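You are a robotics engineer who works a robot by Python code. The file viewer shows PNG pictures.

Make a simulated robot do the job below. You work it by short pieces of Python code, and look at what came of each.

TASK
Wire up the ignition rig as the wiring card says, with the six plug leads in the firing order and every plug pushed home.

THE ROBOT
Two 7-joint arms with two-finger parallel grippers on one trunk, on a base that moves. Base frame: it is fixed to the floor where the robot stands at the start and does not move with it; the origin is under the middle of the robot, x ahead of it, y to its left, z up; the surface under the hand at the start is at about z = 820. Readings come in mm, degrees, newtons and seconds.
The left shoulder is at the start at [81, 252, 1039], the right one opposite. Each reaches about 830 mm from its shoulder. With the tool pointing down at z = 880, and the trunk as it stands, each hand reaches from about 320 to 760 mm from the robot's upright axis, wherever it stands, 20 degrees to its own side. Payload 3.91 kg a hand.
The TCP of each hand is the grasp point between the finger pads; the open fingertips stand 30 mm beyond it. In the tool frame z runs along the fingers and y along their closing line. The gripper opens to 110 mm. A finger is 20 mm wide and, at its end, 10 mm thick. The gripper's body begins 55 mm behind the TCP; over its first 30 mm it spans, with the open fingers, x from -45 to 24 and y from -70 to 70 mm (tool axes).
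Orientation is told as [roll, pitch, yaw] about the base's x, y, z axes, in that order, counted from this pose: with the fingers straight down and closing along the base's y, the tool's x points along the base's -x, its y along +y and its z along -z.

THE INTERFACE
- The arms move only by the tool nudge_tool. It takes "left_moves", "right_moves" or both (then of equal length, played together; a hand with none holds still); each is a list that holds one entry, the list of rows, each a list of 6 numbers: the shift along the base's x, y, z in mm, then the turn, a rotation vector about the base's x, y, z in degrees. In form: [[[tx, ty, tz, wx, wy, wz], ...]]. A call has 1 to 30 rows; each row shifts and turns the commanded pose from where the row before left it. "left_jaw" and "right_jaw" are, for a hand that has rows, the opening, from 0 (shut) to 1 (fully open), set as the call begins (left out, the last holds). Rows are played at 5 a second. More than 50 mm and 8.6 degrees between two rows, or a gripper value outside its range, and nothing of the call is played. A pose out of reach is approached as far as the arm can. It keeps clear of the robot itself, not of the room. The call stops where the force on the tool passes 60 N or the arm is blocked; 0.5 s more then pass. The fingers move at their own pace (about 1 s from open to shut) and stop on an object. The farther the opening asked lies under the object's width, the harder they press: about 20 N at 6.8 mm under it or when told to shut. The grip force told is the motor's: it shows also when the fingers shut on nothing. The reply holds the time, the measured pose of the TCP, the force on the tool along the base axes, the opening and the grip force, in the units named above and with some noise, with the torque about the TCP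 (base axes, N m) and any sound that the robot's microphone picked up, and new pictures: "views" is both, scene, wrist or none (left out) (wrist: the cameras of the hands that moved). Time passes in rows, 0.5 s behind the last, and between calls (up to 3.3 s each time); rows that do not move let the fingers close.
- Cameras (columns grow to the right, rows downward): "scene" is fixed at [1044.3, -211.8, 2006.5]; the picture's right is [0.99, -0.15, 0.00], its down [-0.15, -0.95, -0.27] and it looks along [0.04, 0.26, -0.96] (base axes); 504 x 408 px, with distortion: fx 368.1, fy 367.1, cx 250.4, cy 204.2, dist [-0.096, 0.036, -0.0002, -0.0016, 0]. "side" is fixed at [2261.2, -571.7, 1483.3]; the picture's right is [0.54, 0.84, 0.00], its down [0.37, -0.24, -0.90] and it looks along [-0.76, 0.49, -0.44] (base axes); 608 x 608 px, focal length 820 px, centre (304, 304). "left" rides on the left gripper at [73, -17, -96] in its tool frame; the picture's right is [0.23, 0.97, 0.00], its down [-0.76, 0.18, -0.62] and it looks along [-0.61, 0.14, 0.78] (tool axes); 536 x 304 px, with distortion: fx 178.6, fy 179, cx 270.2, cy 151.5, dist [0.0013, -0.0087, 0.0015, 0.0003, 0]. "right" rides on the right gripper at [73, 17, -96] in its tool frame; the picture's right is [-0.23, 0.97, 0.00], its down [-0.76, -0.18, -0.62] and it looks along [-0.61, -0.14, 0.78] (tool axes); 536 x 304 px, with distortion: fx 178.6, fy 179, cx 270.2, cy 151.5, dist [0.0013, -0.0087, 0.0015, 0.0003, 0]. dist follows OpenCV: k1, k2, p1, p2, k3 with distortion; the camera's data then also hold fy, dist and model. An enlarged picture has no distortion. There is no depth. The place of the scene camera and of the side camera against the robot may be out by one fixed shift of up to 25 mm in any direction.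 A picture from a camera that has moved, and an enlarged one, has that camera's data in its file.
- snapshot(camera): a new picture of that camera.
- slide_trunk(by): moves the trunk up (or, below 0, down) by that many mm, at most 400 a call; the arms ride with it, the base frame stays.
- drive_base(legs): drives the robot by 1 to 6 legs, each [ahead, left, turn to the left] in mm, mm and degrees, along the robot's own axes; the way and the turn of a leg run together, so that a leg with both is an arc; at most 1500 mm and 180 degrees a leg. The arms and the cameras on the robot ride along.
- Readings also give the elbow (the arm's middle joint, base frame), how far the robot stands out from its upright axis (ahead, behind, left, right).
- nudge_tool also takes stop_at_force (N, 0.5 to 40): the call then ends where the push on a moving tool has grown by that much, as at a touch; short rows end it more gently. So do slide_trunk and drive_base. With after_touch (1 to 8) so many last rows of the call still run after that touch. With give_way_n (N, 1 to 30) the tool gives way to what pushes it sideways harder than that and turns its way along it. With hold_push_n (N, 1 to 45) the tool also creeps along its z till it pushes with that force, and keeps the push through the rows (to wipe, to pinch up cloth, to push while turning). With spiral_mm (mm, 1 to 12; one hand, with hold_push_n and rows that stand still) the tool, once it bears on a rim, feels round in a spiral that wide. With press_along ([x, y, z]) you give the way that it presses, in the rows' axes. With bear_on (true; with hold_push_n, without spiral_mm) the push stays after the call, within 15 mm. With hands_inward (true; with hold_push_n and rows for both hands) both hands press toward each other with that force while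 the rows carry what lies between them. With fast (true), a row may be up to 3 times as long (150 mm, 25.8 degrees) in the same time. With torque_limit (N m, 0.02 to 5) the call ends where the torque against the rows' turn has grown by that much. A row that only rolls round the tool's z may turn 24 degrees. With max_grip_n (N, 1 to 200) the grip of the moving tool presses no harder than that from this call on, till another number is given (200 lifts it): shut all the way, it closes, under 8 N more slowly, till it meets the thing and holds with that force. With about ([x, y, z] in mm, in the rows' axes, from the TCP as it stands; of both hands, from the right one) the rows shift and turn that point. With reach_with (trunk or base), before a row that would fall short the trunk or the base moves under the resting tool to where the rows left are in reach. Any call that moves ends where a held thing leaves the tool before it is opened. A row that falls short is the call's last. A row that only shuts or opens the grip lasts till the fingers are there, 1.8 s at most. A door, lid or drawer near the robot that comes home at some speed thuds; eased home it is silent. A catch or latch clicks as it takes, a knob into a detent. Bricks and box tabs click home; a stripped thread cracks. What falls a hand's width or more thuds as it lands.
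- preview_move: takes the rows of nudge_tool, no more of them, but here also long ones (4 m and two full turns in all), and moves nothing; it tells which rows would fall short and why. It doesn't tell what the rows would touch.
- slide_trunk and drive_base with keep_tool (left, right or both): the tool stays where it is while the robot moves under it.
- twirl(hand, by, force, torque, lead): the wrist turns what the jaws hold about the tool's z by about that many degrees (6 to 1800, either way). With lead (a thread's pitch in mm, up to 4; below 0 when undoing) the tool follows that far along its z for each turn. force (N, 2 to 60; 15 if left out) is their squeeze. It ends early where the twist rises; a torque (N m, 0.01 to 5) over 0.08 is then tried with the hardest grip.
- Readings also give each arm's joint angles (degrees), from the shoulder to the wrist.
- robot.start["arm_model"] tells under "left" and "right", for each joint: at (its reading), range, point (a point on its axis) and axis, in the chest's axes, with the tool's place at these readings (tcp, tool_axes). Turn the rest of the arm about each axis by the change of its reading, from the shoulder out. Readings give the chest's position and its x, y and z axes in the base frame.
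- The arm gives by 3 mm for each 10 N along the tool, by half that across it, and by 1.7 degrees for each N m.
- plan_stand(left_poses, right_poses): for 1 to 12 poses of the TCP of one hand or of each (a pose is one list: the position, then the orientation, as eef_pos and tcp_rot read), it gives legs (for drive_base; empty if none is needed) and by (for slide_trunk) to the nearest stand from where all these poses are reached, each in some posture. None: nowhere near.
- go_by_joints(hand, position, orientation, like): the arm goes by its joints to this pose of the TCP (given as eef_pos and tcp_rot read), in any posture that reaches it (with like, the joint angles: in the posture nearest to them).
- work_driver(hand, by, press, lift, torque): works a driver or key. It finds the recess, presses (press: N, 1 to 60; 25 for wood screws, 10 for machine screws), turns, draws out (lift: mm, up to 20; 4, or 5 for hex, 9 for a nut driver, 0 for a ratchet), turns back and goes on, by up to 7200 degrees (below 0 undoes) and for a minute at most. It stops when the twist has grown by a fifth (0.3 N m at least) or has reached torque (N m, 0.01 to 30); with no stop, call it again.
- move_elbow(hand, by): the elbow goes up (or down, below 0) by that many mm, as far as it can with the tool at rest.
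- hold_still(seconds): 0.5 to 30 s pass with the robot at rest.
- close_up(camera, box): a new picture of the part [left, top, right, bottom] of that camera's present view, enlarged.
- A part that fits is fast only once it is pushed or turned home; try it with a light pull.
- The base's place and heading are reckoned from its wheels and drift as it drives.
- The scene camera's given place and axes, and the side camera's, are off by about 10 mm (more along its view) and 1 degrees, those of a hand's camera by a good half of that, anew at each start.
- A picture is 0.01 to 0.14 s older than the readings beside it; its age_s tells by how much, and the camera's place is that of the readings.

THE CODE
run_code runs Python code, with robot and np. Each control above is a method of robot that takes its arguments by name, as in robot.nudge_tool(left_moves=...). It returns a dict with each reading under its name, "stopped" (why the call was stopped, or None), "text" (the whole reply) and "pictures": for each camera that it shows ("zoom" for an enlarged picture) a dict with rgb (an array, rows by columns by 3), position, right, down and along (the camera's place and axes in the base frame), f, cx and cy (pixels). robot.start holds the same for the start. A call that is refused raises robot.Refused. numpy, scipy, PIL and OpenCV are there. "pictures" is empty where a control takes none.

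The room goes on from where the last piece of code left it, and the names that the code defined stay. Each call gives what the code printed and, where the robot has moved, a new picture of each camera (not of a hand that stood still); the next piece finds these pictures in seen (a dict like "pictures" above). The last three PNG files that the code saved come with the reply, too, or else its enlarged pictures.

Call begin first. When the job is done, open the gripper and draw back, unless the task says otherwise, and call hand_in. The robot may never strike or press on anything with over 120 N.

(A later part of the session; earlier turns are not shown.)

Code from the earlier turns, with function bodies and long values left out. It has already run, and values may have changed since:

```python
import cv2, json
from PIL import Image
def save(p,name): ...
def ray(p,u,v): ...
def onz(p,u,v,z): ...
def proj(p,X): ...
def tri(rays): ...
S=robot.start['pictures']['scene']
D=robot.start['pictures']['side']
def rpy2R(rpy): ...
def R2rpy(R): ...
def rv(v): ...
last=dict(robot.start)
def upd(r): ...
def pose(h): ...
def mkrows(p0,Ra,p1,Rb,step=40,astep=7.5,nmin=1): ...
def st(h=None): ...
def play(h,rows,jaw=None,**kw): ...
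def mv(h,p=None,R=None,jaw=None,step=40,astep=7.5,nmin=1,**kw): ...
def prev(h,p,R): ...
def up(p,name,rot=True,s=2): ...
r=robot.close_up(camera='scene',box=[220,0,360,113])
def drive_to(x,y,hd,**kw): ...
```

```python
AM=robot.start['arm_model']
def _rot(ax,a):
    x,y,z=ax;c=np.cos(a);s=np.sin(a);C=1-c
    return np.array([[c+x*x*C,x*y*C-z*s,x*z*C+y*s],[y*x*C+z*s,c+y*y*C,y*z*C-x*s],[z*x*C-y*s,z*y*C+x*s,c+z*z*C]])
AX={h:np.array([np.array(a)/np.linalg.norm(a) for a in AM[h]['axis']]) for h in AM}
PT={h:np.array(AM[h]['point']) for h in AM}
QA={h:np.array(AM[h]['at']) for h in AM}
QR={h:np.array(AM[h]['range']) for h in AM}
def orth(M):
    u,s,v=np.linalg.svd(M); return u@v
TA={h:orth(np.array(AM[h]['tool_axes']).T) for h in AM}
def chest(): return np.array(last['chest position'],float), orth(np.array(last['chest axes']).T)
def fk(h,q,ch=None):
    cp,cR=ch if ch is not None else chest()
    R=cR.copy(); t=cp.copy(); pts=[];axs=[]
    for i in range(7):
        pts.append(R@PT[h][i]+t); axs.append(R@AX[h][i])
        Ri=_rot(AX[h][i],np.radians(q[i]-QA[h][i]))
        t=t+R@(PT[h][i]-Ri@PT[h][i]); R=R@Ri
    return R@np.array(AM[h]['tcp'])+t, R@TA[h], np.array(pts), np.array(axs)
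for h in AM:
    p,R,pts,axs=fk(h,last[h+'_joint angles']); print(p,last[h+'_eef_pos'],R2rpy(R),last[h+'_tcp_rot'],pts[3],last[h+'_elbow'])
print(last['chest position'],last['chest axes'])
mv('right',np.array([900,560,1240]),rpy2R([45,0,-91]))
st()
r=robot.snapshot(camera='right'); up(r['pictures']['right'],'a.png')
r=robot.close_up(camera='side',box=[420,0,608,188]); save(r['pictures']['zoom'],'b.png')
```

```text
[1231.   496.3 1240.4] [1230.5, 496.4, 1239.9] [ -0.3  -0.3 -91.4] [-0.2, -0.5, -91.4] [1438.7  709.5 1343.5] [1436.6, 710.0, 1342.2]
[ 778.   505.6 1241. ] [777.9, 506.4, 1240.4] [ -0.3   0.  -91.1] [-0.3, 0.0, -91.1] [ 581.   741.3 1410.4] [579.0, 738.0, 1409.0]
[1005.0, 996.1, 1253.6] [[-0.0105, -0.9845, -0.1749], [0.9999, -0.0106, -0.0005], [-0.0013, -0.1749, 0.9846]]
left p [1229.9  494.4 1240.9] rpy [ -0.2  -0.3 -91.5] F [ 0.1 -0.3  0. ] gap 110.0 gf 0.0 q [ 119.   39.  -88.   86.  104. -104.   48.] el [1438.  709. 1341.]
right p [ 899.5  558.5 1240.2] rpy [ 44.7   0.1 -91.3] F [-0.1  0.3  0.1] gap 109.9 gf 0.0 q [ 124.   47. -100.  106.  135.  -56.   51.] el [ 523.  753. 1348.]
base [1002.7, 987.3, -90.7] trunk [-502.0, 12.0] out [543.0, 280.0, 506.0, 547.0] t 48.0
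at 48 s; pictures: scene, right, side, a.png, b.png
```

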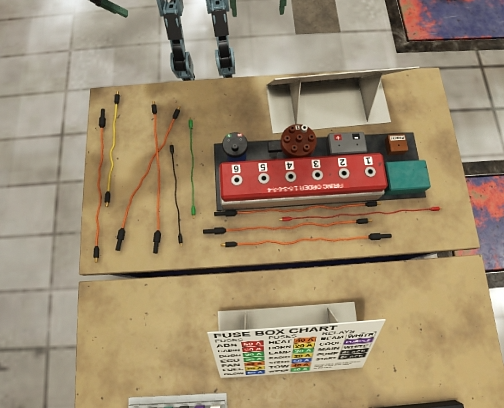

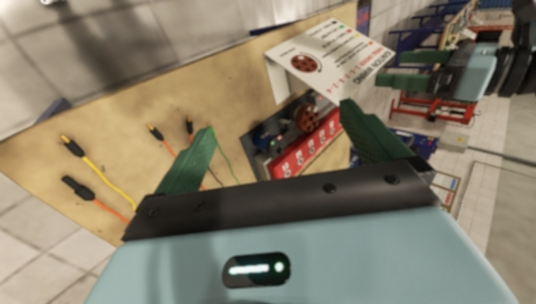

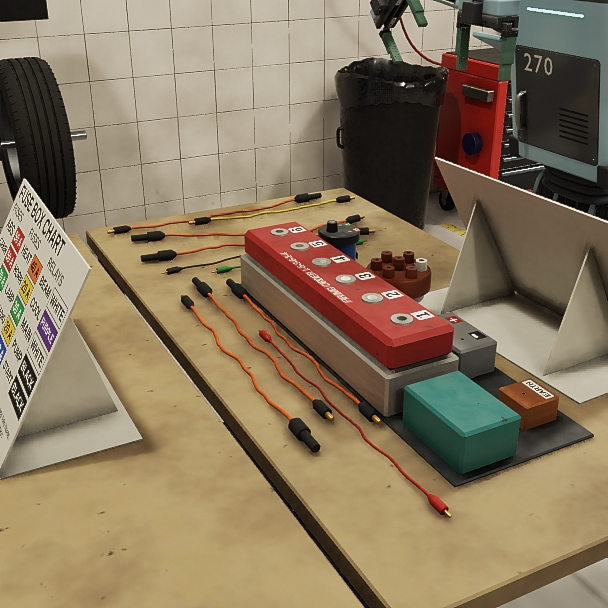

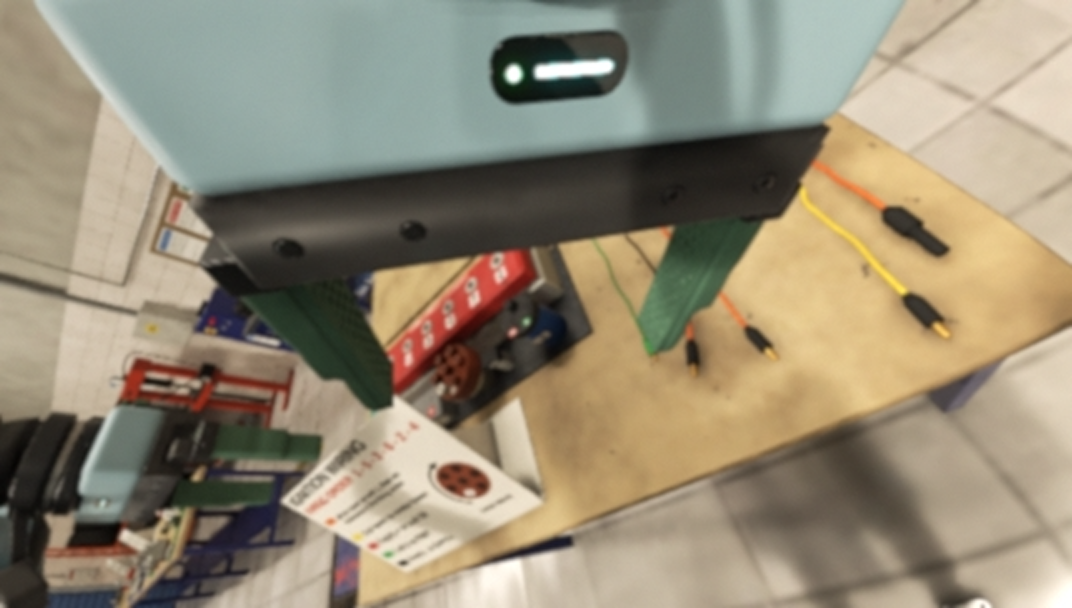

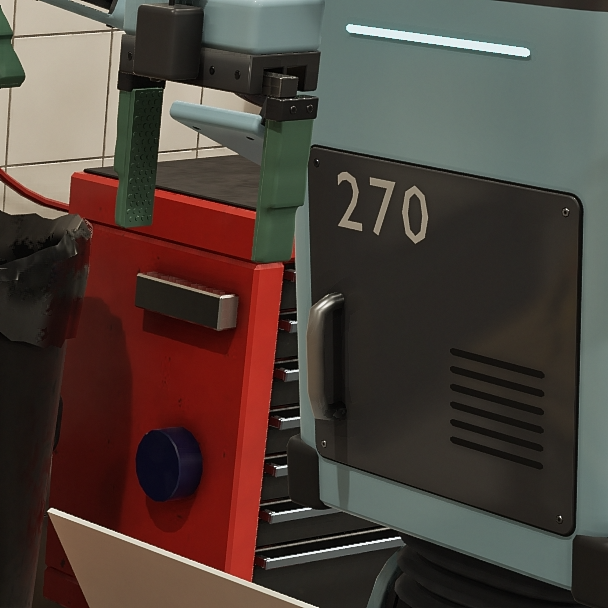

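```python
def onplane(p,u,v,n,d0):
    o,d=ray(p,u,v); n=np.array(n,float); return o+d*(d0-n@o)/(n@d)
print('chest panel',onplane(D,558,108,[1,0,0],1003),'bottom',onplane(D,555,165,[1,0,0],1003))
print(prev('right',np.array([700,760,1150]),rpy2R([35,25,-91])))
mv('right',np.array([720,700,1200]),rpy2R([40,20,-91]))
st()
r=robot.snapshot(camera='right'); up(r['pictures']['right'],'a.png')
```

```text
chest panel [1003.   929.  1073.5] bottom [1003.   945.3  938. ]
every row is in reach
left p [1230.4  494.1 1240.6] rpy [ -0.2  -0.3 -91.5] F [0.3 0.7 0.6] gap 110.0 gf 0.1 q [ 119.   39.  -88.   86.  104. -104.   48.] el [1438.  709. 1341.]
right p [ 720.2  698.5 1199.7] rpy [ 40.7  20.2 -90.7] F [-0.2 -0.2 -0.3] gap 109.9 gf 0.1 q [ 124.   81. -101.  120.  142.  -84.   49.] el [ 426.  907. 1278.]
base [1002.8, 987.2, -90.7] trunk [-502.0, 12.0] out [543.0, 280.0, 506.0, 644.0] t 49.9
at 50 s; pictures: scene, right, side, a.png
```

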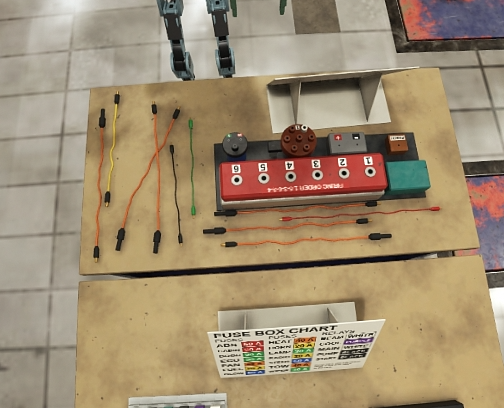

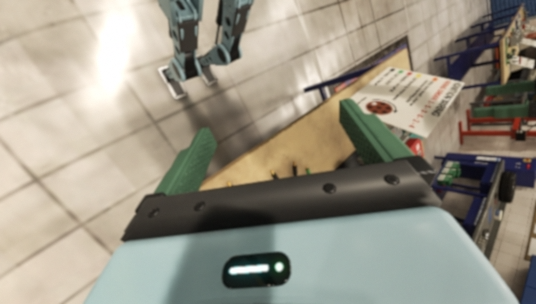

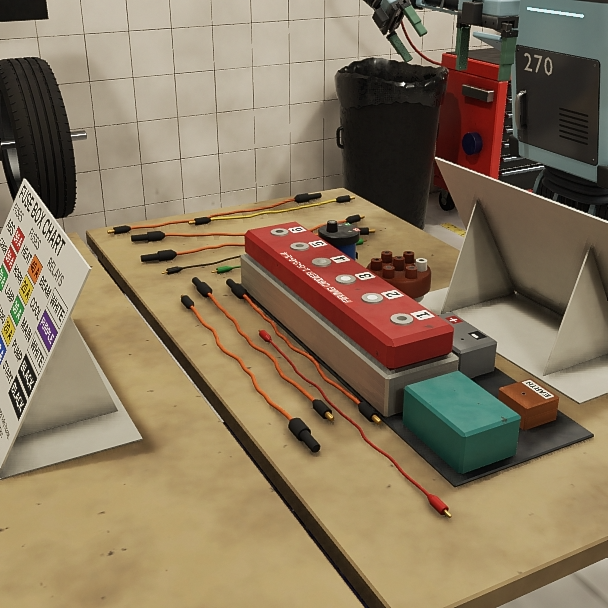

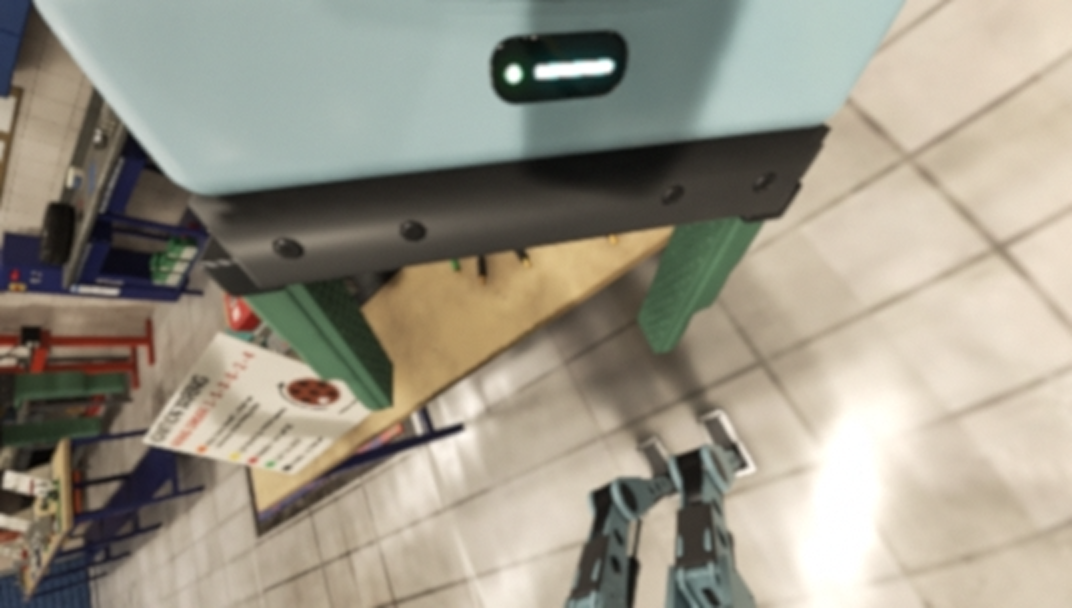

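```python
mv('right',np.array([760,520,1240]),rpy2R([0,0,-91]))
t0=last['clock']
drive_to(1000,865,-91); st(); print(last['clock']-t0)
```

```text
left p [1227.3  374.4 1240.3] rpy [ -0.1  -0.4 -91.3] F [-0.4  0.1  0.4] gap 110.0 gf 0.1 q [ 120.   39.  -88.   86.  104. -105.   49.] el [1437.  591. 1344.]
right p [ 759.6  397.2 1240.3] rpy [ -0.1  -0.4 -90.9] F [ 0.2  0.3 -0.3] gap 109.9 gf 0.1 q [ 134.   41. -106.   91.  114.  -95.   49.] el [ 553.  621. 1388.]
base [1002.2, 864.4, -90.5] trunk [-500.0, 14.0] out [542.0, 280.0, 506.0, 522.0] t 54.1
1.8000000000000043
at 54 s; pictures: scene, right, left, side
```

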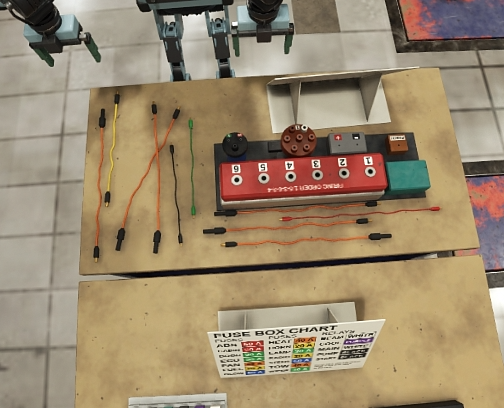

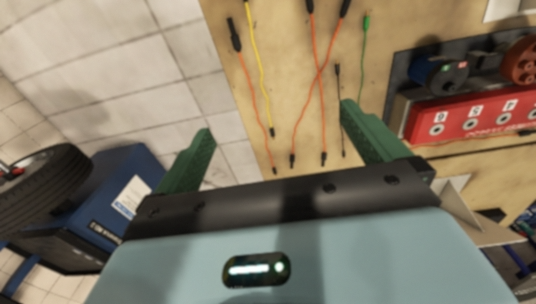

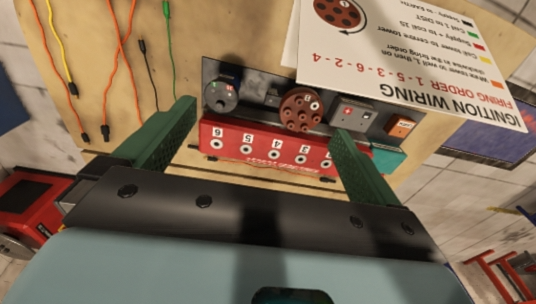

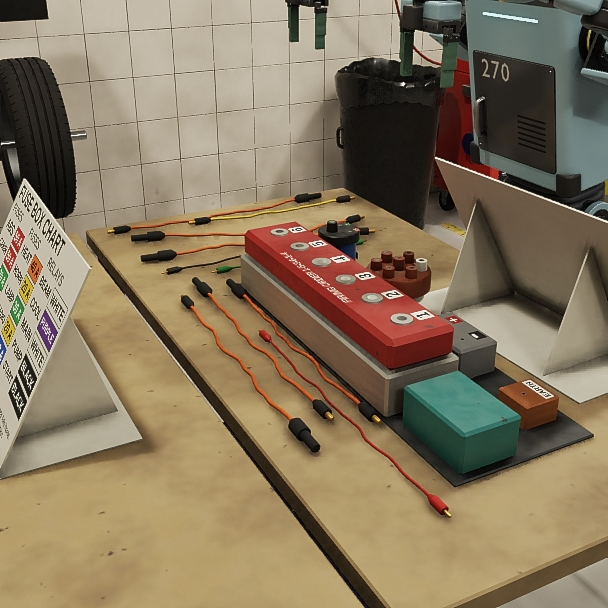

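```python
SZ={'left':(536,304),'right':(536,304),'scene':(504,408),'side':(608,608)}
def snap(c):
    r=robot.snapshot(camera=c); return r['pictures'][c]
def zoom(c,X,w,base=None):
    """enlarged picture about world point X, w = box width in px"""
    b=base if base is not None else snap(c)
    W,H=SZ[c]; u,v=proj(b,X); hh=w*H/W
    l=min(max(u-w/2,0),W-w); t=min(max(v-hh/2,0),H-hh)
    r=robot.close_up(camera=c,box=[float(l),float(t),float(l+w),float(t+hh)])
    z=dict(r['pictures']['zoom']); z['cam']=c
    if c in('left','right'):
        z['tcp']=pose(c)
        if c+'_eef_pos' in r: z['tcp']=(np.array(r[c+'_eef_pos']),rpy2R(r[c+'_tcp_rot']))
    return z
def grid(ps,name,cols=2,rot=False,s=1):
    ims=[(p['rgb'] if isinstance(p,dict) else p) for p in ps]
    if rot: ims=[i[::-1,::-1] for i in ims]
    H=max(i.shape[0] for i in ims); W=max(i.shape[1] for i in ims)
    rows=(len(ims)+cols-1)//cols
    G=np.zeros((rows*H,cols*W,3),np.uint8)
    for k,i in enumerate(ims): G[k//cols*H:k//cols*H+i.shape[0],k%cols*W:k%cols*W+i.shape[1]]=i
    if s!=1: G=cv2.resize(G,None,fx=s,fy=s,interpolation=cv2.INTER_CUBIC)
    Image.fromarray(G).save(name)
r=robot.close_up(camera='left',box=[180,40,420,180]); print(r.keys())
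b=snap('left'); p,R=pose('left'); print(R.T@(b['position']-p), R.T@b['right']*100,R.T@b['down']*100,R.T@b['along']*100)
for n,uv,z in [('coil',(220,101),950),('w6',(217,144),950),('white',(314,105),945),('cardTL',(296,83),1085),('cardTR',(528,133),1085)]: print(n,onz(b,*uv,z))
print(prev('left',np.array([1150,250,1130]),rpy2R([0,-10,-91])))
```

```text
dict_keys(['stopped', 'text', '2.17 times; it has an f, cx and cy of its own', 'pictures'])
[ 73.8 -17.  -95. ] [22.8 97.4  0.3] [-76.3  18.  -62.1] [-60.5  13.9  78.4]
coil [1132.6  265.5  950. ]
w6 [1128.8  141.6  950. ]
white [1345.1  298.5  945. ]
cardTL [1261.9  377.8 1085. ]
cardTR [1671.9  385.3 1085. ]
every row is in reach
at 54 s; pictures: scene, side, 051_zoom.png
```

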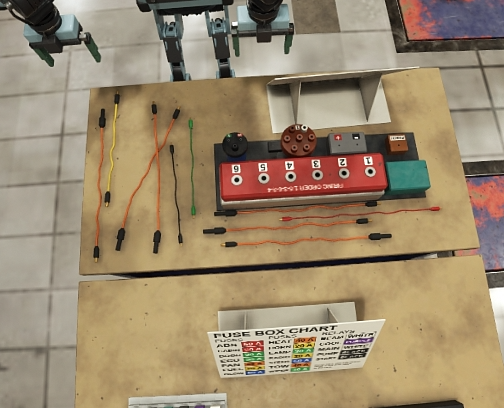

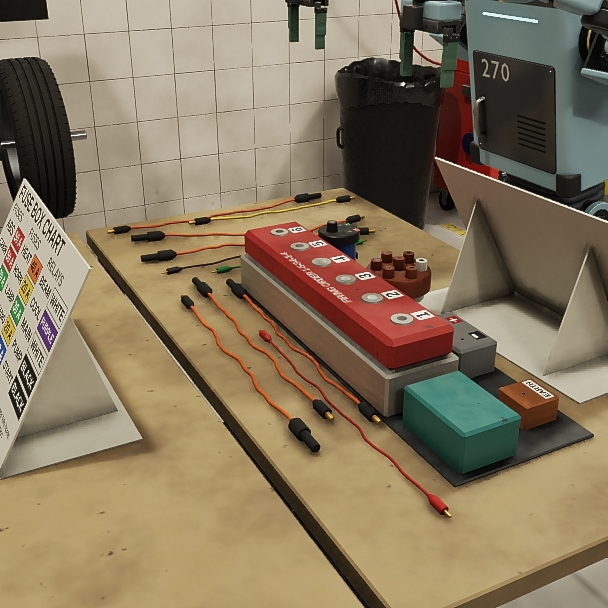

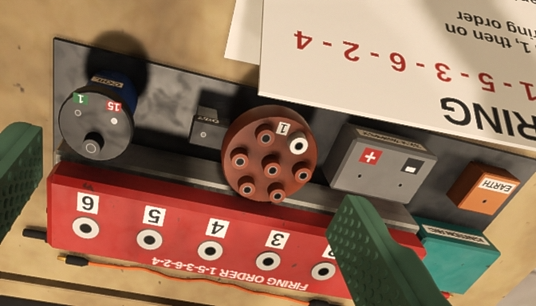

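```python
mv('left',np.array([1120,300,1240]),rpy2R([0,0,-91]))
mv('left',np.array([1100,230,1060]),rpy2R([0,0,-118])); st('left')
r=robot.close_up(camera='side',box=[220,0,460,240]); save(r['pictures']['zoom'],'a.png'); sideprof=r['pictures']['zoom']
b=snap('left'); z=zoom('left',[1132,265,950],130,b); up(z,'b.png',rot=False)
```

```text
mv err 3.5 0.2
left p [1099.   226.9 1058.8] rpy [   0.     0.  -117.8] F [ 0.3 -0.7 -0.5] gap 110.0 gf 0.0 q [102.  -3. -94.  21.  94. -90.  -3.] el [1202.  518. 1251.]
base [1002.3, 864.2, -90.5] trunk [-500.0, 14.0] out [688.0, 280.0, 310.0, 522.0] t 58.3
at 58 s; pictures: scene, left, side, a.png, b.png
```

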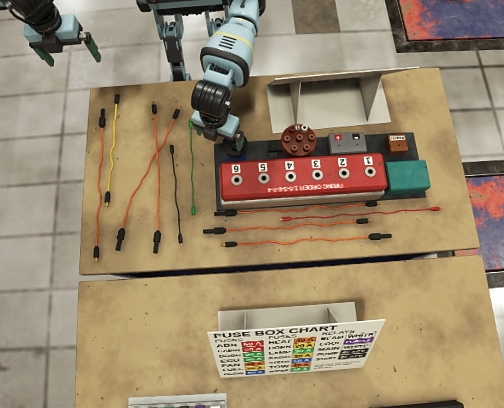

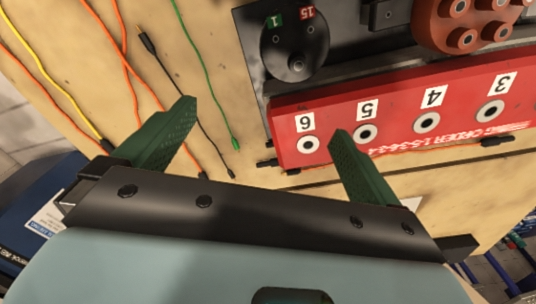

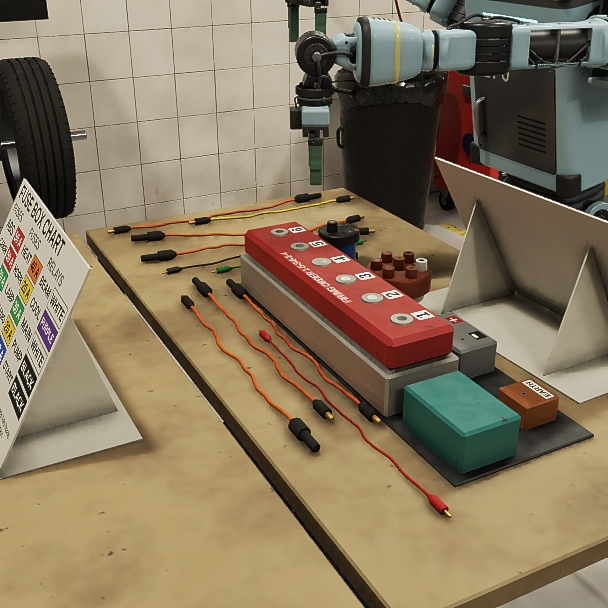

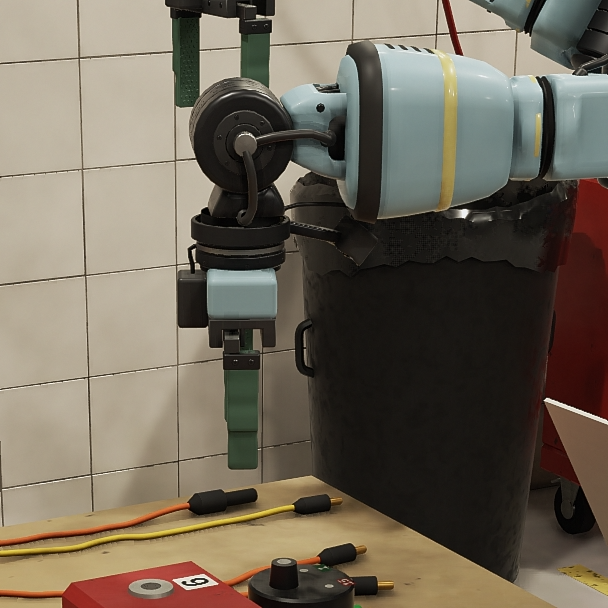

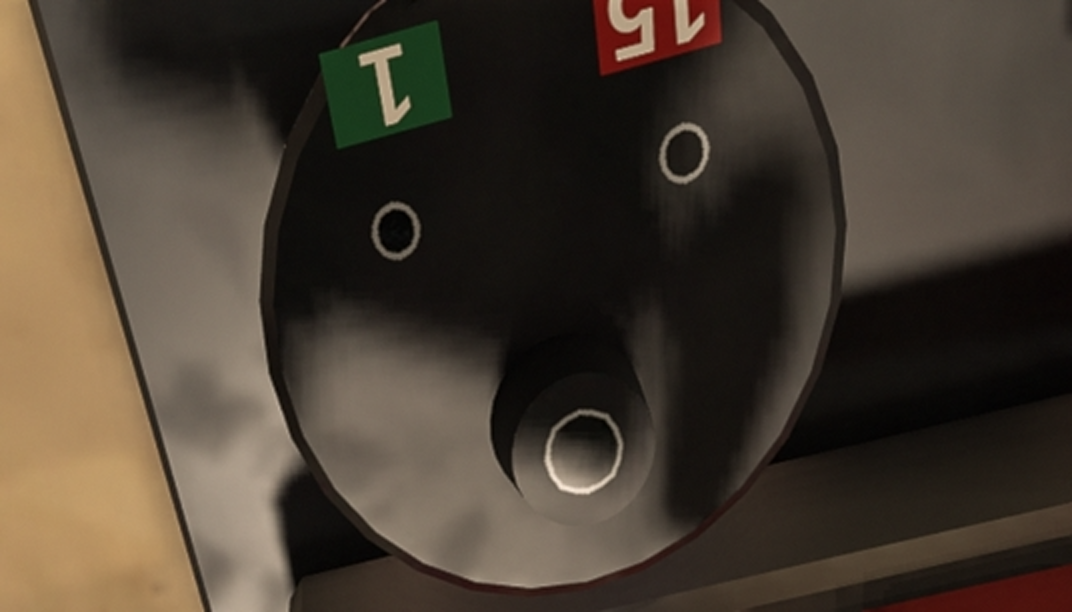

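```python
Z1=dict(robot.close_up(camera='scene',box=[205,105,345,215])['pictures']['zoom'])
Z2=dict(robot.close_up(camera='scene',box=[310,105,450,215])['pictures']['zoom'])
px1=dict(ct=(106,155,953),c1=(84,134,935),c15=(127,132,935),dist=(242,155,885),t1=(355,89,947),t4=(312,91,947),t2=(293,127,947),tc=(338,123,947),t5=(381,121,947),t6=(319,161,947),t3=(363,159,947),w6=(113,276,950),w5=(209,271,950),w4=(305,264,950),w3=(401,258,950))
px2=dict(sp=(101,157,880),sm=(165,154,880),earth=(313,154,878),w2=(118,253,950),w1=(210,247,950))
P0={k:onz(Z1,*v) for k,v in px1.items()}; P0.update({k:onz(Z2,*v) for k,v in px2.items()})
for k,v in P0.items(): print(k,v)
a=np.radians(5.3); Rz=np.array([[np.cos(a),-np.sin(a),0],[np.sin(a),np.cos(a),0],[0,0,1]])
zc=z
c_now=onz(zc,584/2,451/2,953); print('coil now',c_now)
PW={k:Rz@(v-P0['ct'])+c_now for k,v in P0.items()}
groups=dict(coil=['ct','c1','c15'],dist=['dist'],cap=['t1','t2','t3','t4','t5','t6','tc'],sup=['sp','sm'],earth=['earth'],w65=['w6','w5'],w43=['w4','w3'],w21=['w2','w1'])
SV=[]
def survey(h,tag):
    upd(robot.hold_still(seconds=0.5)); ps=[]
    for i in range(3):
        upd(robot.hold_still(seconds=0.5)); ps.append(pose(h))
    b=snap(h); out=[]
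    for g,ks in groups.items():
        X=np.mean([PW[k] for k in ks],0); u,v=proj(b,X); dz=(X-b['position'])@b['along']
        if dz<50 or not(10<u<526 and 5<v<185): continue
        w=min(400,max(90,178.6*190/dz))
        zz=zoom(h,X,w,b); zz['g']=g; zz['tag']=tag; zz['tcps']=ps; SV.append(zz); out.append(g)
    print(tag,pose(h)[0],out)
survey('left','a')
for tag,p,rpy in [('b',[1130,220,1100],[0,-15,-80]),('c',[1200,200,1130],[25,-5,-91]),('d',[1330,200,1130],[0,-10,-91])]:
    print(prev('left',np.array(p,float),rpy2R(rpy)))
    mv('left',np.array(p,float),rpy2R(rpy)); survey('left',tag)
st('left')
grid([s for s in SV if s['tag']=='d'],'a.png')
```

```text
ct [1069.6  272.   953. ]
c1 [1053.6  303.5  935. ]
c15 [1091.8  299.5  935. ]
dist [1196.2  283.7  885. ]
t1 [1298.3  303.8  947. ]
t4 [1260.   307.8  947. ]
t2 [1237.   275.9  947. ]
tc [1277.   273.5  947. ]
t5 [1315.   269.6  947. ]
t6 [1253.6  240.3  947. ]
t3 [1292.1  236.2  947. ]
w6 [1059.6  161.5  950. ]
w5 [1141.2  153.3  950. ]
w4 [1223.4  146.9  950. ]
w3 [1305.7  139.6  950. ]
sp [1417.2  254.7  880. ]
sm [1479.3  248.2  880. ]
earth [1622.4  226.8  878. ]
w2 [1388.6  132.5  950. ]
w1 [1471.   125.3  950. ]
coil now [1135.1  248.2  953. ]
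a [1099.7  228.4 1059.7] ['coil', 'sup', 'w65', 'w43']
every row is in reach
b [1130.4  220.9 1098.9] ['coil', 'dist', 'cap', 'sup', 'earth', 'w65', 'w43', 'w21']
left hand would fall short: row 2 (row 2: the arm is stretched; short by 9.0 mm and 3.0 degrees; the last pose is in reach with the trunk moved by -50.0 mm; with reach_with the robot looks for a place from which the rows are in reach)
  mv err 8.8 3.0
c [1192.8  204.  1127.1] ['cap', 'sup', 'earth', 'w65', 'w43', 'w21']
every row is in reach
  mv err 3.3 0.2
d [1330.6  200.  1133.1] ['sup', 'earth', 'w65', 'w43', 'w21']
left p [1330.6  200.  1133.1] rpy [  0.1  -9.8 -90.9] F [-0.1  0.1  0.2] gap 110.0 gf 0.2 q [109.  26. -93.  38.  92. -86.  12.] el [1369.  539. 1290.]
base [1002.2, 864.2, -90.5] trunk [-500.0, 14.0] out [698.0, 280.0, 429.0, 523.0] t 70.9
at 71 s; pictures: scene, left, side, a.png
```

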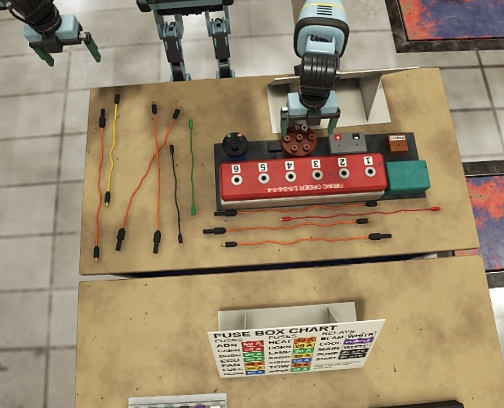

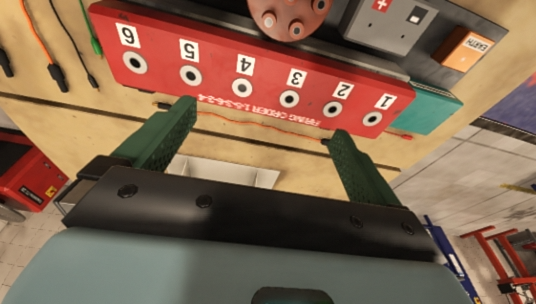

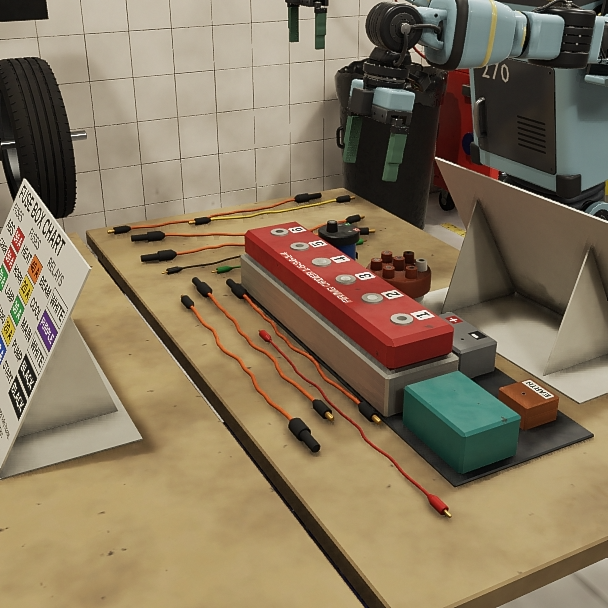

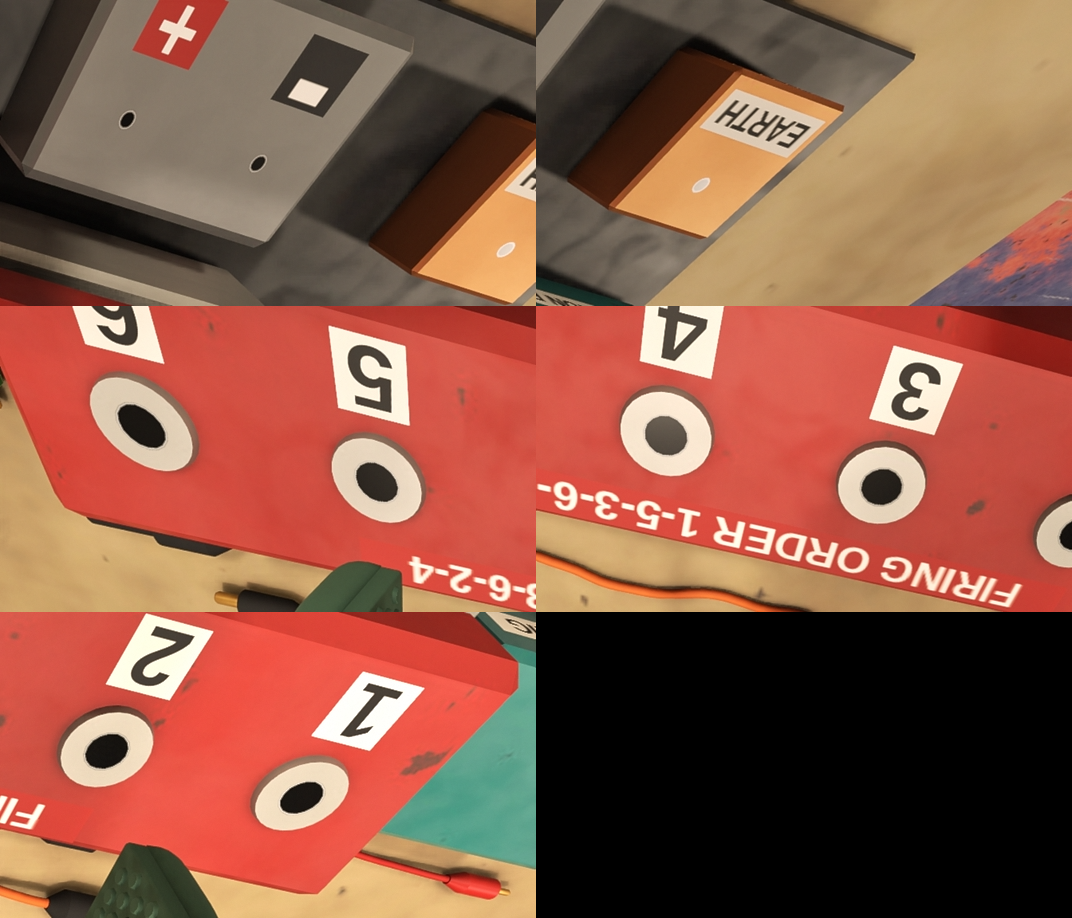

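```python
def safe_mv(h,p,R,**kw):
    p=np.array(p,float); t=prev(h,p,R)
    if 'every row' not in t: print('SKIP',t[:200]); return False
    mv(h,p,R,**kw); return True
for tag,p,rpy in [('e',[1350,255,1090],[0,3,-91]),('f',[1480,250,1130],[0,0,-70]),('g',[1470,250,1140],[-20,0,-110]),('h',[1330,260,1160],[0,-5,-140]),('i',[1240,240,1090],[-12,0,-100]),('j',[1230,270,1150],[0,-5,-45]),('k',[1130,300,1120],[15,-5,-60])]:
    if safe_mv('left',p,rpy2R(rpy)): survey('left',tag)
st('left')
grid([s for s in SV if s['g'] in('cap','dist')][:8],'a.png')
```

```text
mv err 4.0 0.2
e [1353.   254.9 1087.6] ['coil', 'dist', 'cap', 'sup', 'earth', 'w65', 'w43', 'w21']
SKIP left hand would fall short: row 2 (row 2: the arm is stretched; short by 5.0 mm and 1.0 degrees; the last pose is in reach with the trunk moved by -50.0 mm; with reach_with the robot looks for a place
SKIP left hand would fall short: row 2 (row 2: the arm is stretched; short by 59.0 mm and 13.0 degrees; no clear posture reaches the last pose from here; it does with the base 100.0 mm ahead and 0.0 to the
  mv err 3.2 0.4
h [1328.1  259.4 1157.5] ['coil', 'dist', 'cap', 'w65', 'w43', 'w21']
i [1240.4  240.4 1091.7] ['coil', 'dist', 'cap', 'sup', 'w65', 'w43', 'w21']
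j [1229.4  271.2 1149.4] ['dist', 'cap', 'sup', 'earth', 'w65', 'w43', 'w21']
k [1132.4  301.6 1120. ] ['coil', 'dist', 'cap', 'sup', 'earth', 'w65', 'w43']
left p [1132.4  301.6 1120. ] rpy [ 15.2  -4.9 -59.7] F [ 0.5 -0.4 -0.6] gap 110.0 gf 0.0 q [ 111.   11. -101.   58.   95. -102.   77.] el [1288.  522. 1304.]
base [1002.2, 864.2, -90.5] trunk [-500.0, 14.0] out [631.0, 280.0, 360.0, 522.0] t 89.4
at 89 s; pictures: scene, left, side, a.png
```

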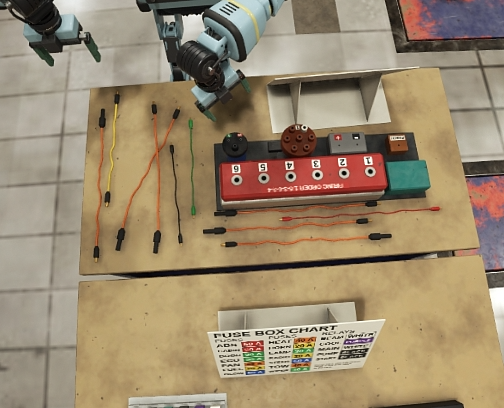

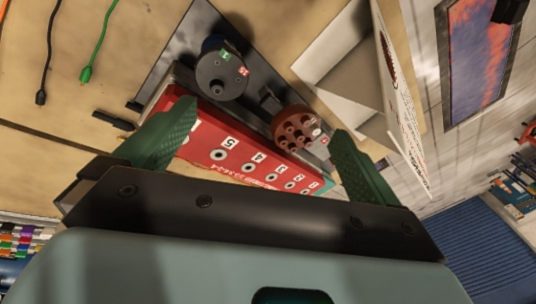

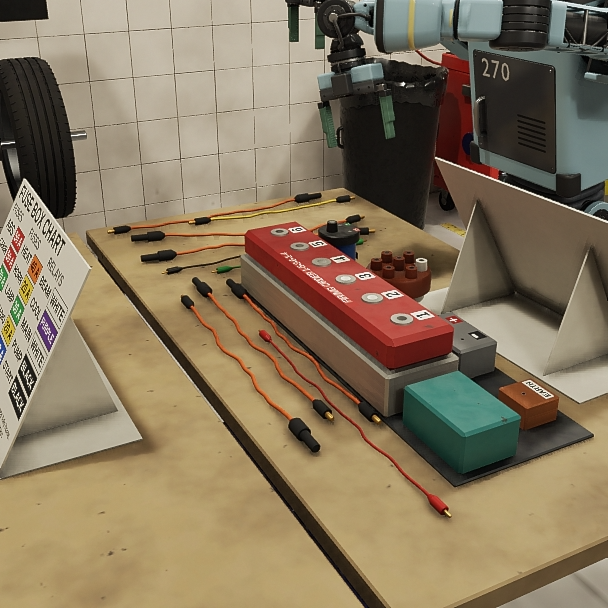

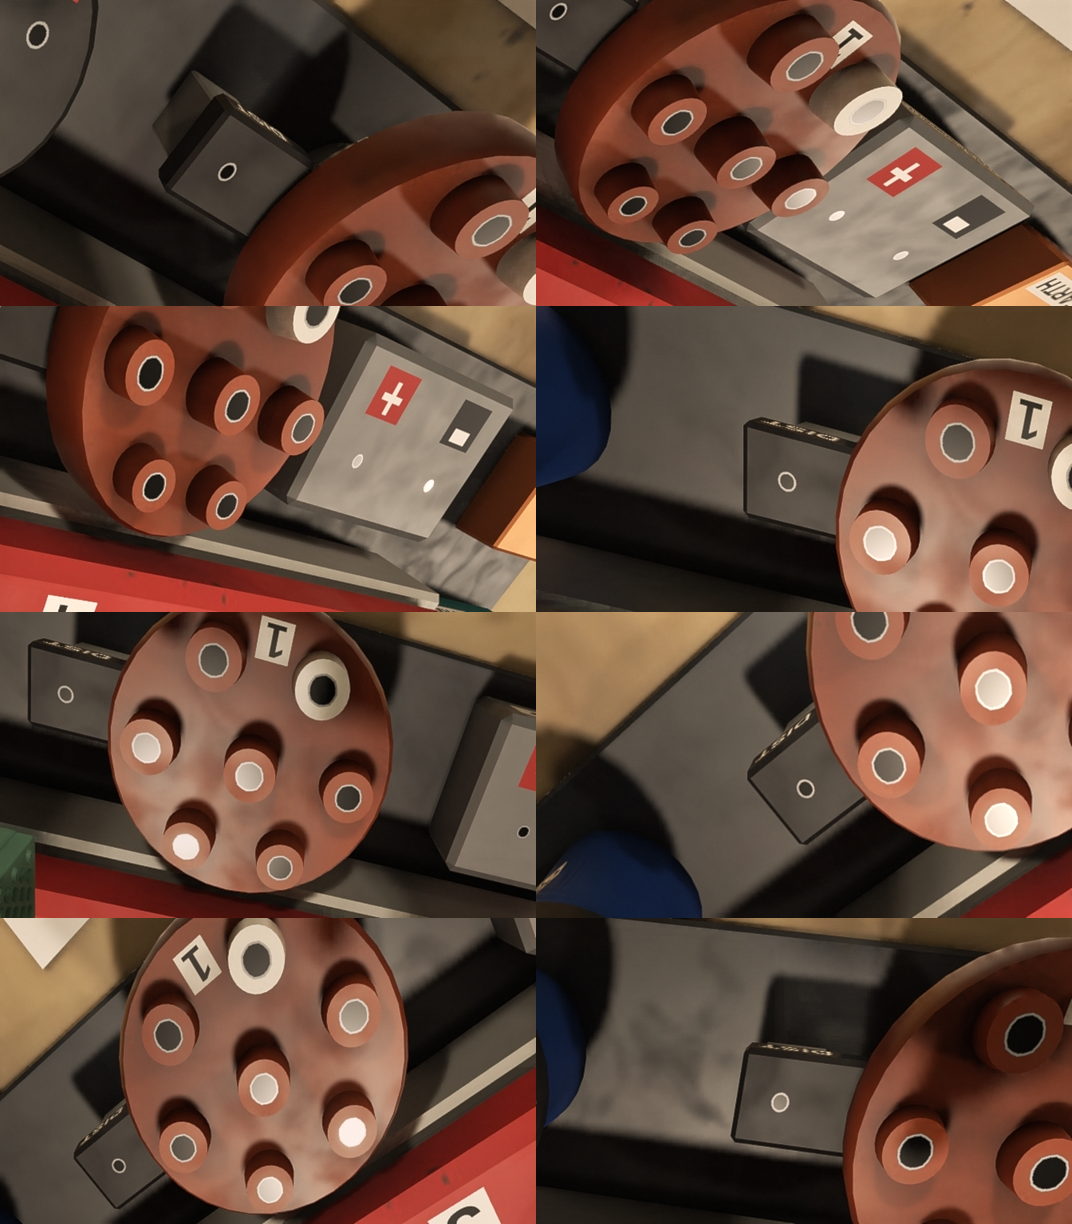

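```python
def rect(p,c,half,res=0.15,ex=None,ey=None):
    ex=np.array([1.,0,0]) if ex is None else ex; ey=np.array([0,-1.,0]) if ey is None else ey
    hx,hy=(half,half) if np.isscalar(half) else half
    nx=int(hx/res); ny=int(hy/res); gx,gy=np.meshgrid(np.arange(-nx,nx+1)*res,np.arange(-ny,ny+1)*res)
    X=np.array(c)+gx.reshape(-1,1)*ex+gy.reshape(-1,1)*ey
    uv=proj(p,X).reshape(gx.shape+(2,)).astype(np.float32)
    im=cv2.remap(p['rgb'],uv[...,0],uv[...,1],cv2.INTER_CUBIC,borderMode=cv2.BORDER_REPLICATE)
    H,W=p['rgb'].shape[:2]
    ok=(uv[...,0]>=0)&(uv[...,0]<W)&(uv[...,1]>=0)&(uv[...,1]<H)
    return im,ok
_K={}
def ringk(r):
    if r not in _K:
        n=r+2; x,y=np.meshgrid(np.arange(-n,n+1),np.arange(-n,n+1)); d=np.hypot(x,y)+1e-9
        w=np.maximum(0,1-abs(d-r)); w/=w.sum(); _K[r]=((w*x/d).astype(np.float32),(w*y/d).astype(np.float32))
    return _K[r]
def rband(k):
    return (5.5,9.5,0.3) if k[0]=='w' else (3,6,0.2) if (k[0]=='t' or k=='ct') else (1.5,4,0.15)
def findring(p,c,k,search=12):
    r0,r1,res=rband(k)
    im,ok=rect(p,c,search+r1+2,res)
    g=cv2.GaussianBlur(np.sqrt(im.astype(np.float32).mean(2)+5),(0,0),1.0)
    gx=cv2.Sobel(g,cv2.CV_32F,1,0)/8; gy=cv2.Sobel(g,cv2.CV_32F,0,1)/8
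    m=np.hypot(gx,gy)+0.12; gx=gx/m*ok; gy=gy/m*ok
    gx=gx.astype(np.float32); gy=gy.astype(np.float32)
    Sx=np.zeros_like(g)
    for r in range(int(r0/res),int(r1/res)+1):
        kx,ky=ringk(r); Sx+=(cv2.filter2D(gx,-1,kx)+cv2.filter2D(gy,-1,ky))**2
    n=g.shape[0]//2; yy,xx=np.mgrid[:g.shape[0],:g.shape[1]]
    Sm=np.where(np.hypot(xx-n,yy-n)*res<=search,Sx,0)
    j,i=np.unravel_index(np.argmax(Sm),Sm.shape)
    def sub(a,b,c): 
        d=a-2*b+c; return 0 if d>=0 else float(np.clip(0.5*(a-c)/d,-1,1))
    di=sub(*Sx[j,i-1:i+2]); dj=sub(*Sx[j-1:j+2,i])
    X=np.array(c)+np.array([(i+di-n)*res,-(j+dj-n)*res,0])
    rr=int(r1/res)
    vis=ok[max(j-rr,0):j+rr,max(i-rr,0):i+rr].mean()
    return X,float(Sm[j,i])*(vis>0.99)
def detect(SVs,PWd,search):
    obs=[]
    for n,s in enumerate(SVs):
        for k in groups[s['g']]:
            X,sc=findring(s,PWd[k],k,search); obs.append((n,k,X,sc,proj(s,X)))
    return obs
obs=detect(SV,PW,16)
for k in PW:
    print(k,PW[k],' | '.join('%s %.0f %.0f s%.1f'%(SV[n]['tag'],*(X-PW[k])[:2],sc) for n,kk,X,sc,uv in obs if kk==k))
```

```text
Traceback (most recent call last):
  File "code20", line 46, in <module>
    obs=detect(SV,PW,16)
  File "code20", line 44, in detect
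    X,sc=findring(s,PWd[k],k,search); obs.append((n,k,X,sc,proj(s,X)))
         ~~~~~~~~^^^^^^^^^^^^^^^^^^^
  File "code20", line 35, in findring
    di=sub(*Sx[j,i-1:i+2]); dj=sub(*Sx[j-1:j+2,i])
TypeError: findring.<locals>.sub() missing 3 required positional arguments: 'a', 'b', and 'c'
at 89 s; pictures: none, as the robot has not moved
```

```python
def findring(p,c,k,search=12):
    r0,r1,res=rband(k)
    im,ok=rect(p,c,search+r1+2,res)
    g=cv2.GaussianBlur(np.sqrt(im.astype(np.float32).mean(2)+5),(0,0),1.0)
    gx=cv2.Sobel(g,cv2.CV_32F,1,0)/8; gy=cv2.Sobel(g,cv2.CV_32F,0,1)/8
    m=np.hypot(gx,gy)+0.12; gx=(gx/m*ok).astype(np.float32); gy=(gy/m*ok).astype(np.float32)
    Sx=np.zeros_like(g)
    for r in range(int(r0/res),int(r1/res)+1):
        kx,ky=ringk(r); Sx+=(cv2.filter2D(gx,-1,kx)+cv2.filter2D(gy,-1,ky))**2
    n=g.shape[0]//2; yy,xx=np.mgrid[:g.shape[0],:g.shape[1]]
    Sm=np.where(np.hypot(xx-n,yy-n)*res<=search,Sx,0)
    if Sm.max()<=1e-6: return np.array(c,float),0.
    j,i=np.unravel_index(np.argmax(Sm),Sm.shape)
    def sub(a,b,c): 
        d=a-2*b+c; return 0 if d>=0 else float(np.clip(0.5*(a-c)/d,-1,1))
    di=sub(*Sx[j,i-1:i+2]); dj=sub(*Sx[j-1:j+2,i])
    X=np.array(c)+np.array([(i+di-n)*res,-(j+dj-n)*res,0])
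    rr=int(r1/res)
    vis=ok[max(j-rr,0):j+rr,max(i-rr,0):i+rr].mean()
    return X,float(Sm[j,i])*(vis>0.99)
obs=detect(SV,PW,19)
for k in PW:
    print(k,PW[k],' | '.join('%s %.0f %.0f s%.1f'%(SV[n]['tag'],*(X-PW[k])[:2],sc) for n,kk,X,sc,uv in obs if kk==k))
```

```text
ct [1135.1  248.2  953. ] a 0 0 s5.6 | b -1 -0 s5.8 | e 2 3 s7.7 | h 5 5 s7.8 | i 1 0 s6.7 | k -5 -0 s6.7
c1 [1116.2  278.   935. ] a 1 -2 s8.8 | b 11 -16 s0.6 | e 3 1 s9.5 | h 13 -9 s0.9 | i 2 -2 s9.3 | k -4 -3 s7.8
c15 [1154.6  277.6  935. ] a -0 -2 s7.9 | b -1 -3 s8.6 | e 2 0 s9.4 | h 5 2 s4.5 | i 1 -2 s8.9 | k -5 -3 s9.5
dist [1260.1  271.5  885. ] b -4 -12 s9.1 | e -7 -8 s7.7 | h -5 -6 s8.9 | i -6 -10 s7.3 | j -6 -14 s8.9 | k -8 -12 s10.0
t1 [1359.8  300.9  947. ] b -4 -4 s1.4 | c -12 -9 s0.0 | e -6 -6 s6.1 | h -3 -4 s5.5 | i -9 -8 s6.6 | j -12 -12 s6.9 | k 8 12 s2.0
t4 [1321.4  301.3  947. ] b -13 -10 s5.1 | c 7 -15 s0.0 | e -4 -5 s4.7 | h -2 -4 s5.0 | i -7 -8 s5.6 | j -10 -11 s6.3 | k -17 -9 s4.5
t2 [1301.3  267.5  947. ] b -12 -7 s6.0 | c -9 -6 s6.0 | e -4 -3 s3.7 | h -1 -1 s5.3 | i -6 -5 s6.2 | j -10 -9 s6.4 | k -16 -6 s6.5
tc [1341.4  268.8  947. ] b -12 -10 s5.2 | c -9 -9 s6.2 | e -7 -6 s4.2 | h -5 -5 s4.2 | i -9 -8 s6.4 | j -10 -12 s6.5 | k -16 -9 s6.1
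t5 [1379.6  268.4  947. ] b -1 17 s1.2 | c -14 -9 s5.8 | e -8 -6 s5.5 | h -6 -4 s4.4 | i -12 -8 s6.2 | j -14 -12 s6.7 | k 4 16 s1.2
t6 [1321.2  233.6  947. ] b -15 -5 s6.7 | c -11 -4 s6.9 | e -6 -1 s3.7 | h -4 0 s4.1 | i -9 -3 s6.5 | j -12 -7 s6.6 | k 17 -5 s6.4
t3 [1359.9  233.   947. ] b -17 -5 s6.2 | c -14 -4 s6.3 | e -8 -2 s5.4 | h -5 -0 s3.7 | i -11 -4 s6.7 | j -14 -8 s7.0 | k -8 10 s1.9
w6 [1135.3  137.2  950. ] a -3 3 s5.2 | b -4 1 s4.9 | c -2 3 s4.4 | d -2 3 s5.1 | e -4 3 s5.0 | h -0 6 s5.3 | i -4 1 s5.1 | j -5 -2 s0.0 | k 2 6 s0.7
w5 [1217.3  136.6  950. ] a -7 2 s5.3 | b -8 -0 s5.3 | c -6 1 s5.2 | d -5 1 s4.7 | e -15 -7 s0.6 | h -3 5 s4.9 | i -6 0 s4.6 | j -8 -3 s4.6 | k -11 -0 s5.2
w4 [1299.8  137.8  950. ] a -12 -1 s4.9 | b -6 6 s0.8 | c -10 -2 s5.1 | d -8 -2 s4.4 | e -9 -1 s4.8 | h -6 2 s4.9 | i -10 -3 s5.3 | j -11 -7 s5.4 | k -15 -3 s5.4
w3 [1382.3  138.1  950. ] a -18 -3 s4.9 | b -17 -6 s5.0 | c -15 -4 s5.0 | d -12 -4 s5.3 | e -12 -3 s5.3 | h -10 -1 s4.9 | i 11 -3 s0.4 | j -15 -9 s5.5 | k -19 -5 s1.3
sp [1482.7  263.   880. ] a 0 0 s0.0 | b -15 3 s2.5 | c -14 6 s2.2 | d -13 6 s1.9 | e -13 7 s1.9 | i -15 6 s2.2 | j -15 1 s2.6 | k -19 4 s3.0
sm [1545.2  262.3  880. ] a 0 0 s0.0 | b -15 3 s1.8 | c -14 6 s2.0 | d -12 6 s1.7 | e -13 8 s1.5 | i -15 6 s1.8 | j -15 1 s2.3 | k -2 -10 s2.4
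earth [1689.6  254.2  878. ] b 14 8 s0.1 | c -17 -6 s0.2 | d -15 12 s2.6 | e -5 4 s1.4 | j -18 2 s1.9 | k -6 -9 s1.3
w2 [1465.6  138.7  950. ] b -14 -13 s0.2 | c -18 -5 s0.5 | d -16 -7 s5.3 | e -17 -5 s5.5 | h -15 -3 s5.5 | i -18 -6 s2.4 | j -17 -1 s0.3
w1 [1548.3  139.2  950. ] b -1 11 s0.5 | c 2 13 s0.6 | d 11 13 s0.4 | e 4 -18 s0.6 | h -18 -6 s2.7 | i 6 14 s0.4 | j -12 -13 s0.7
at 89 s; pictures: none, as the robot has not moved
```

```python
from scipy.optimize import least_squares
HE={'left':np.zeros(6),'right':np.zeros(6)}   # camera-frame shift (mm) and turn (deg)
def corr(p,he=None):
    """picture with the corrected camera pose"""
    he=HE[p['cam']] if he is None else he
    C=orth(np.stack([p['right'],p['down'],p['along']],1)); q=dict(p)
    q['position']=np.array(p['position'])+C@he[:3]; C2=C@rv(he[3:6])
    q['right'],q['down'],q['along']=C2.T
    return q
def thr(k): return 1.3 if k in('sp','sm','earth') else 2.5 if k[0]=='w' else 3.4
keys=list(PW)
def ba(obs,PWd,SVs):
    ob=[o for o in obs if o[3]>thr(o[1])]
    def res(x):
        cs={}
        out=[]
        for n,k,X,sc,uv in ob:
            if n not in cs: cs[n]=corr(SVs[n],x[:6])
            P=x[6+3*keys.index(k):9+3*keys.index(k)]; c=cs[n]
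            out.append((proj(c,P)-uv)/c['f']*((P-c['position'])@c['along']))
        out.append(x[:3]/20); out.append(x[3:6]/3)
        out.append((x[6:]-x0[6:])*0.003)
        return np.concatenate(out)
    x0=np.r_[HE['left'],np.concatenate([PWd[k] for k in keys])]
    s=least_squares(res,x0,loss='soft_l1',f_scale=0.5)
    s=least_squares(res,s.x,loss='cauchy',f_scale=0.5)
    r=res(s.x)[:2*len(ob)].reshape(-1,2)
    return s.x[:6],{k:s.x[6+3*i:9+3*i] for i,k in enumerate(keys)},ob,r
np.set_printoptions(precision=2)
he,PW2,ob,r=ba(obs,PW,SV); print(he,np.median(np.linalg.norm(r,axis=1)))
HE['left']=he
PW2['w1']=PW2['w2']+(PW2['w2']-PW2['w6'])/4
PW2['earth']=PW['earth']+[-16,8,0]
for it in range(2):
    SC=[corr(s) for s in SV]
    obs=detect(SC,PW2,7 if it==0 else 3)
    he,PW2,ob,r=ba(obs,PW2,SV); HE['left']=he; print(he,len(ob),np.median(np.linalg.norm(r,axis=1)))
for k in keys: print(k,PW2[k],sum(o[1]==k for o in ob))
for t in 'abcdehijk':
    rr=np.array([x for o,x in zip(ob,r) if SV[o[0]]['tag']==t]); print(t,len(rr),np.median(rr,0),rr.std(0))
print([ (np.array([p[0] for p in s['tcps']]).std(0)) for s in SV[::12]])
```

```text
[-1.48  2.67 -0.46 -0.13  1.12 -0.25] 0.3468458646500988
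[-1.06  2.27 -0.34 -0.16  1.06 -0.29] 129 0.34701629365031034
[-1.11  2.3  -0.36 -0.16  1.06 -0.29] 129 0.35041611363662645
ct [1137.21  244.7   948.08] 6
c1 [1118.53  272.77  929.82] 4
c15 [1156.61  272.31  929.96] 6
dist [1257.55  260.75  888.37] 6
t1 [1356.96  292.11  941.02] 4
t4 [1319.    292.8   940.49] 6
t2 [1299.57  260.16  940.67] 7
tc [1337.54  259.63  944.87] 7
t5 [1375.47  259.1   941.01] 7
t6 [1318.06  227.04  940.83] 7
t3 [1355.98  226.53  941.  ] 7
w6 [1136.12  134.59  948.7 ] 7
w5 [1215.83  133.29  948.61] 8
w4 [1295.79  132.26  948.82] 8
w3 [1375.66  131.39  949.05] 8
sp [1473.38  270.33  882.35] 7
sm [1529.68  270.74  882.74] 6
earth [1678.86  267.76  873.59] 5
w2 [1455.3   130.32  949.53] 7
w1 [1535.04  129.19  949.52] 6
a 7 [-0.23  0.2 ] [0.15 0.14]
b 17 [-0.96  0.54] [0.4  0.35]
c 14 [-0.23 -0.19] [0.67 0.08]
d 9 [-0.14 -0.11] [0.21 0.19]
e 18 [-0.25  0.11] [0.26 0.18]
h 16 [ 0.29 -0.04] [0.15 0.17]
i 18 [ 0.22 -0.41] [0.12 0.18]
j 16 [ 0.32 -0.06] [0.5  0.29]
k 14 [0.12 0.2 ] [0.19 0.12]
[array([0., 0., 0.]), array([0.05, 0.  , 0.05]), array([0.05, 0.  , 0.  ]), array([0.05, 0.  , 0.  ]), array([0., 0., 0.])]
at 89 s; pictures: none, as the robot has not moved
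```

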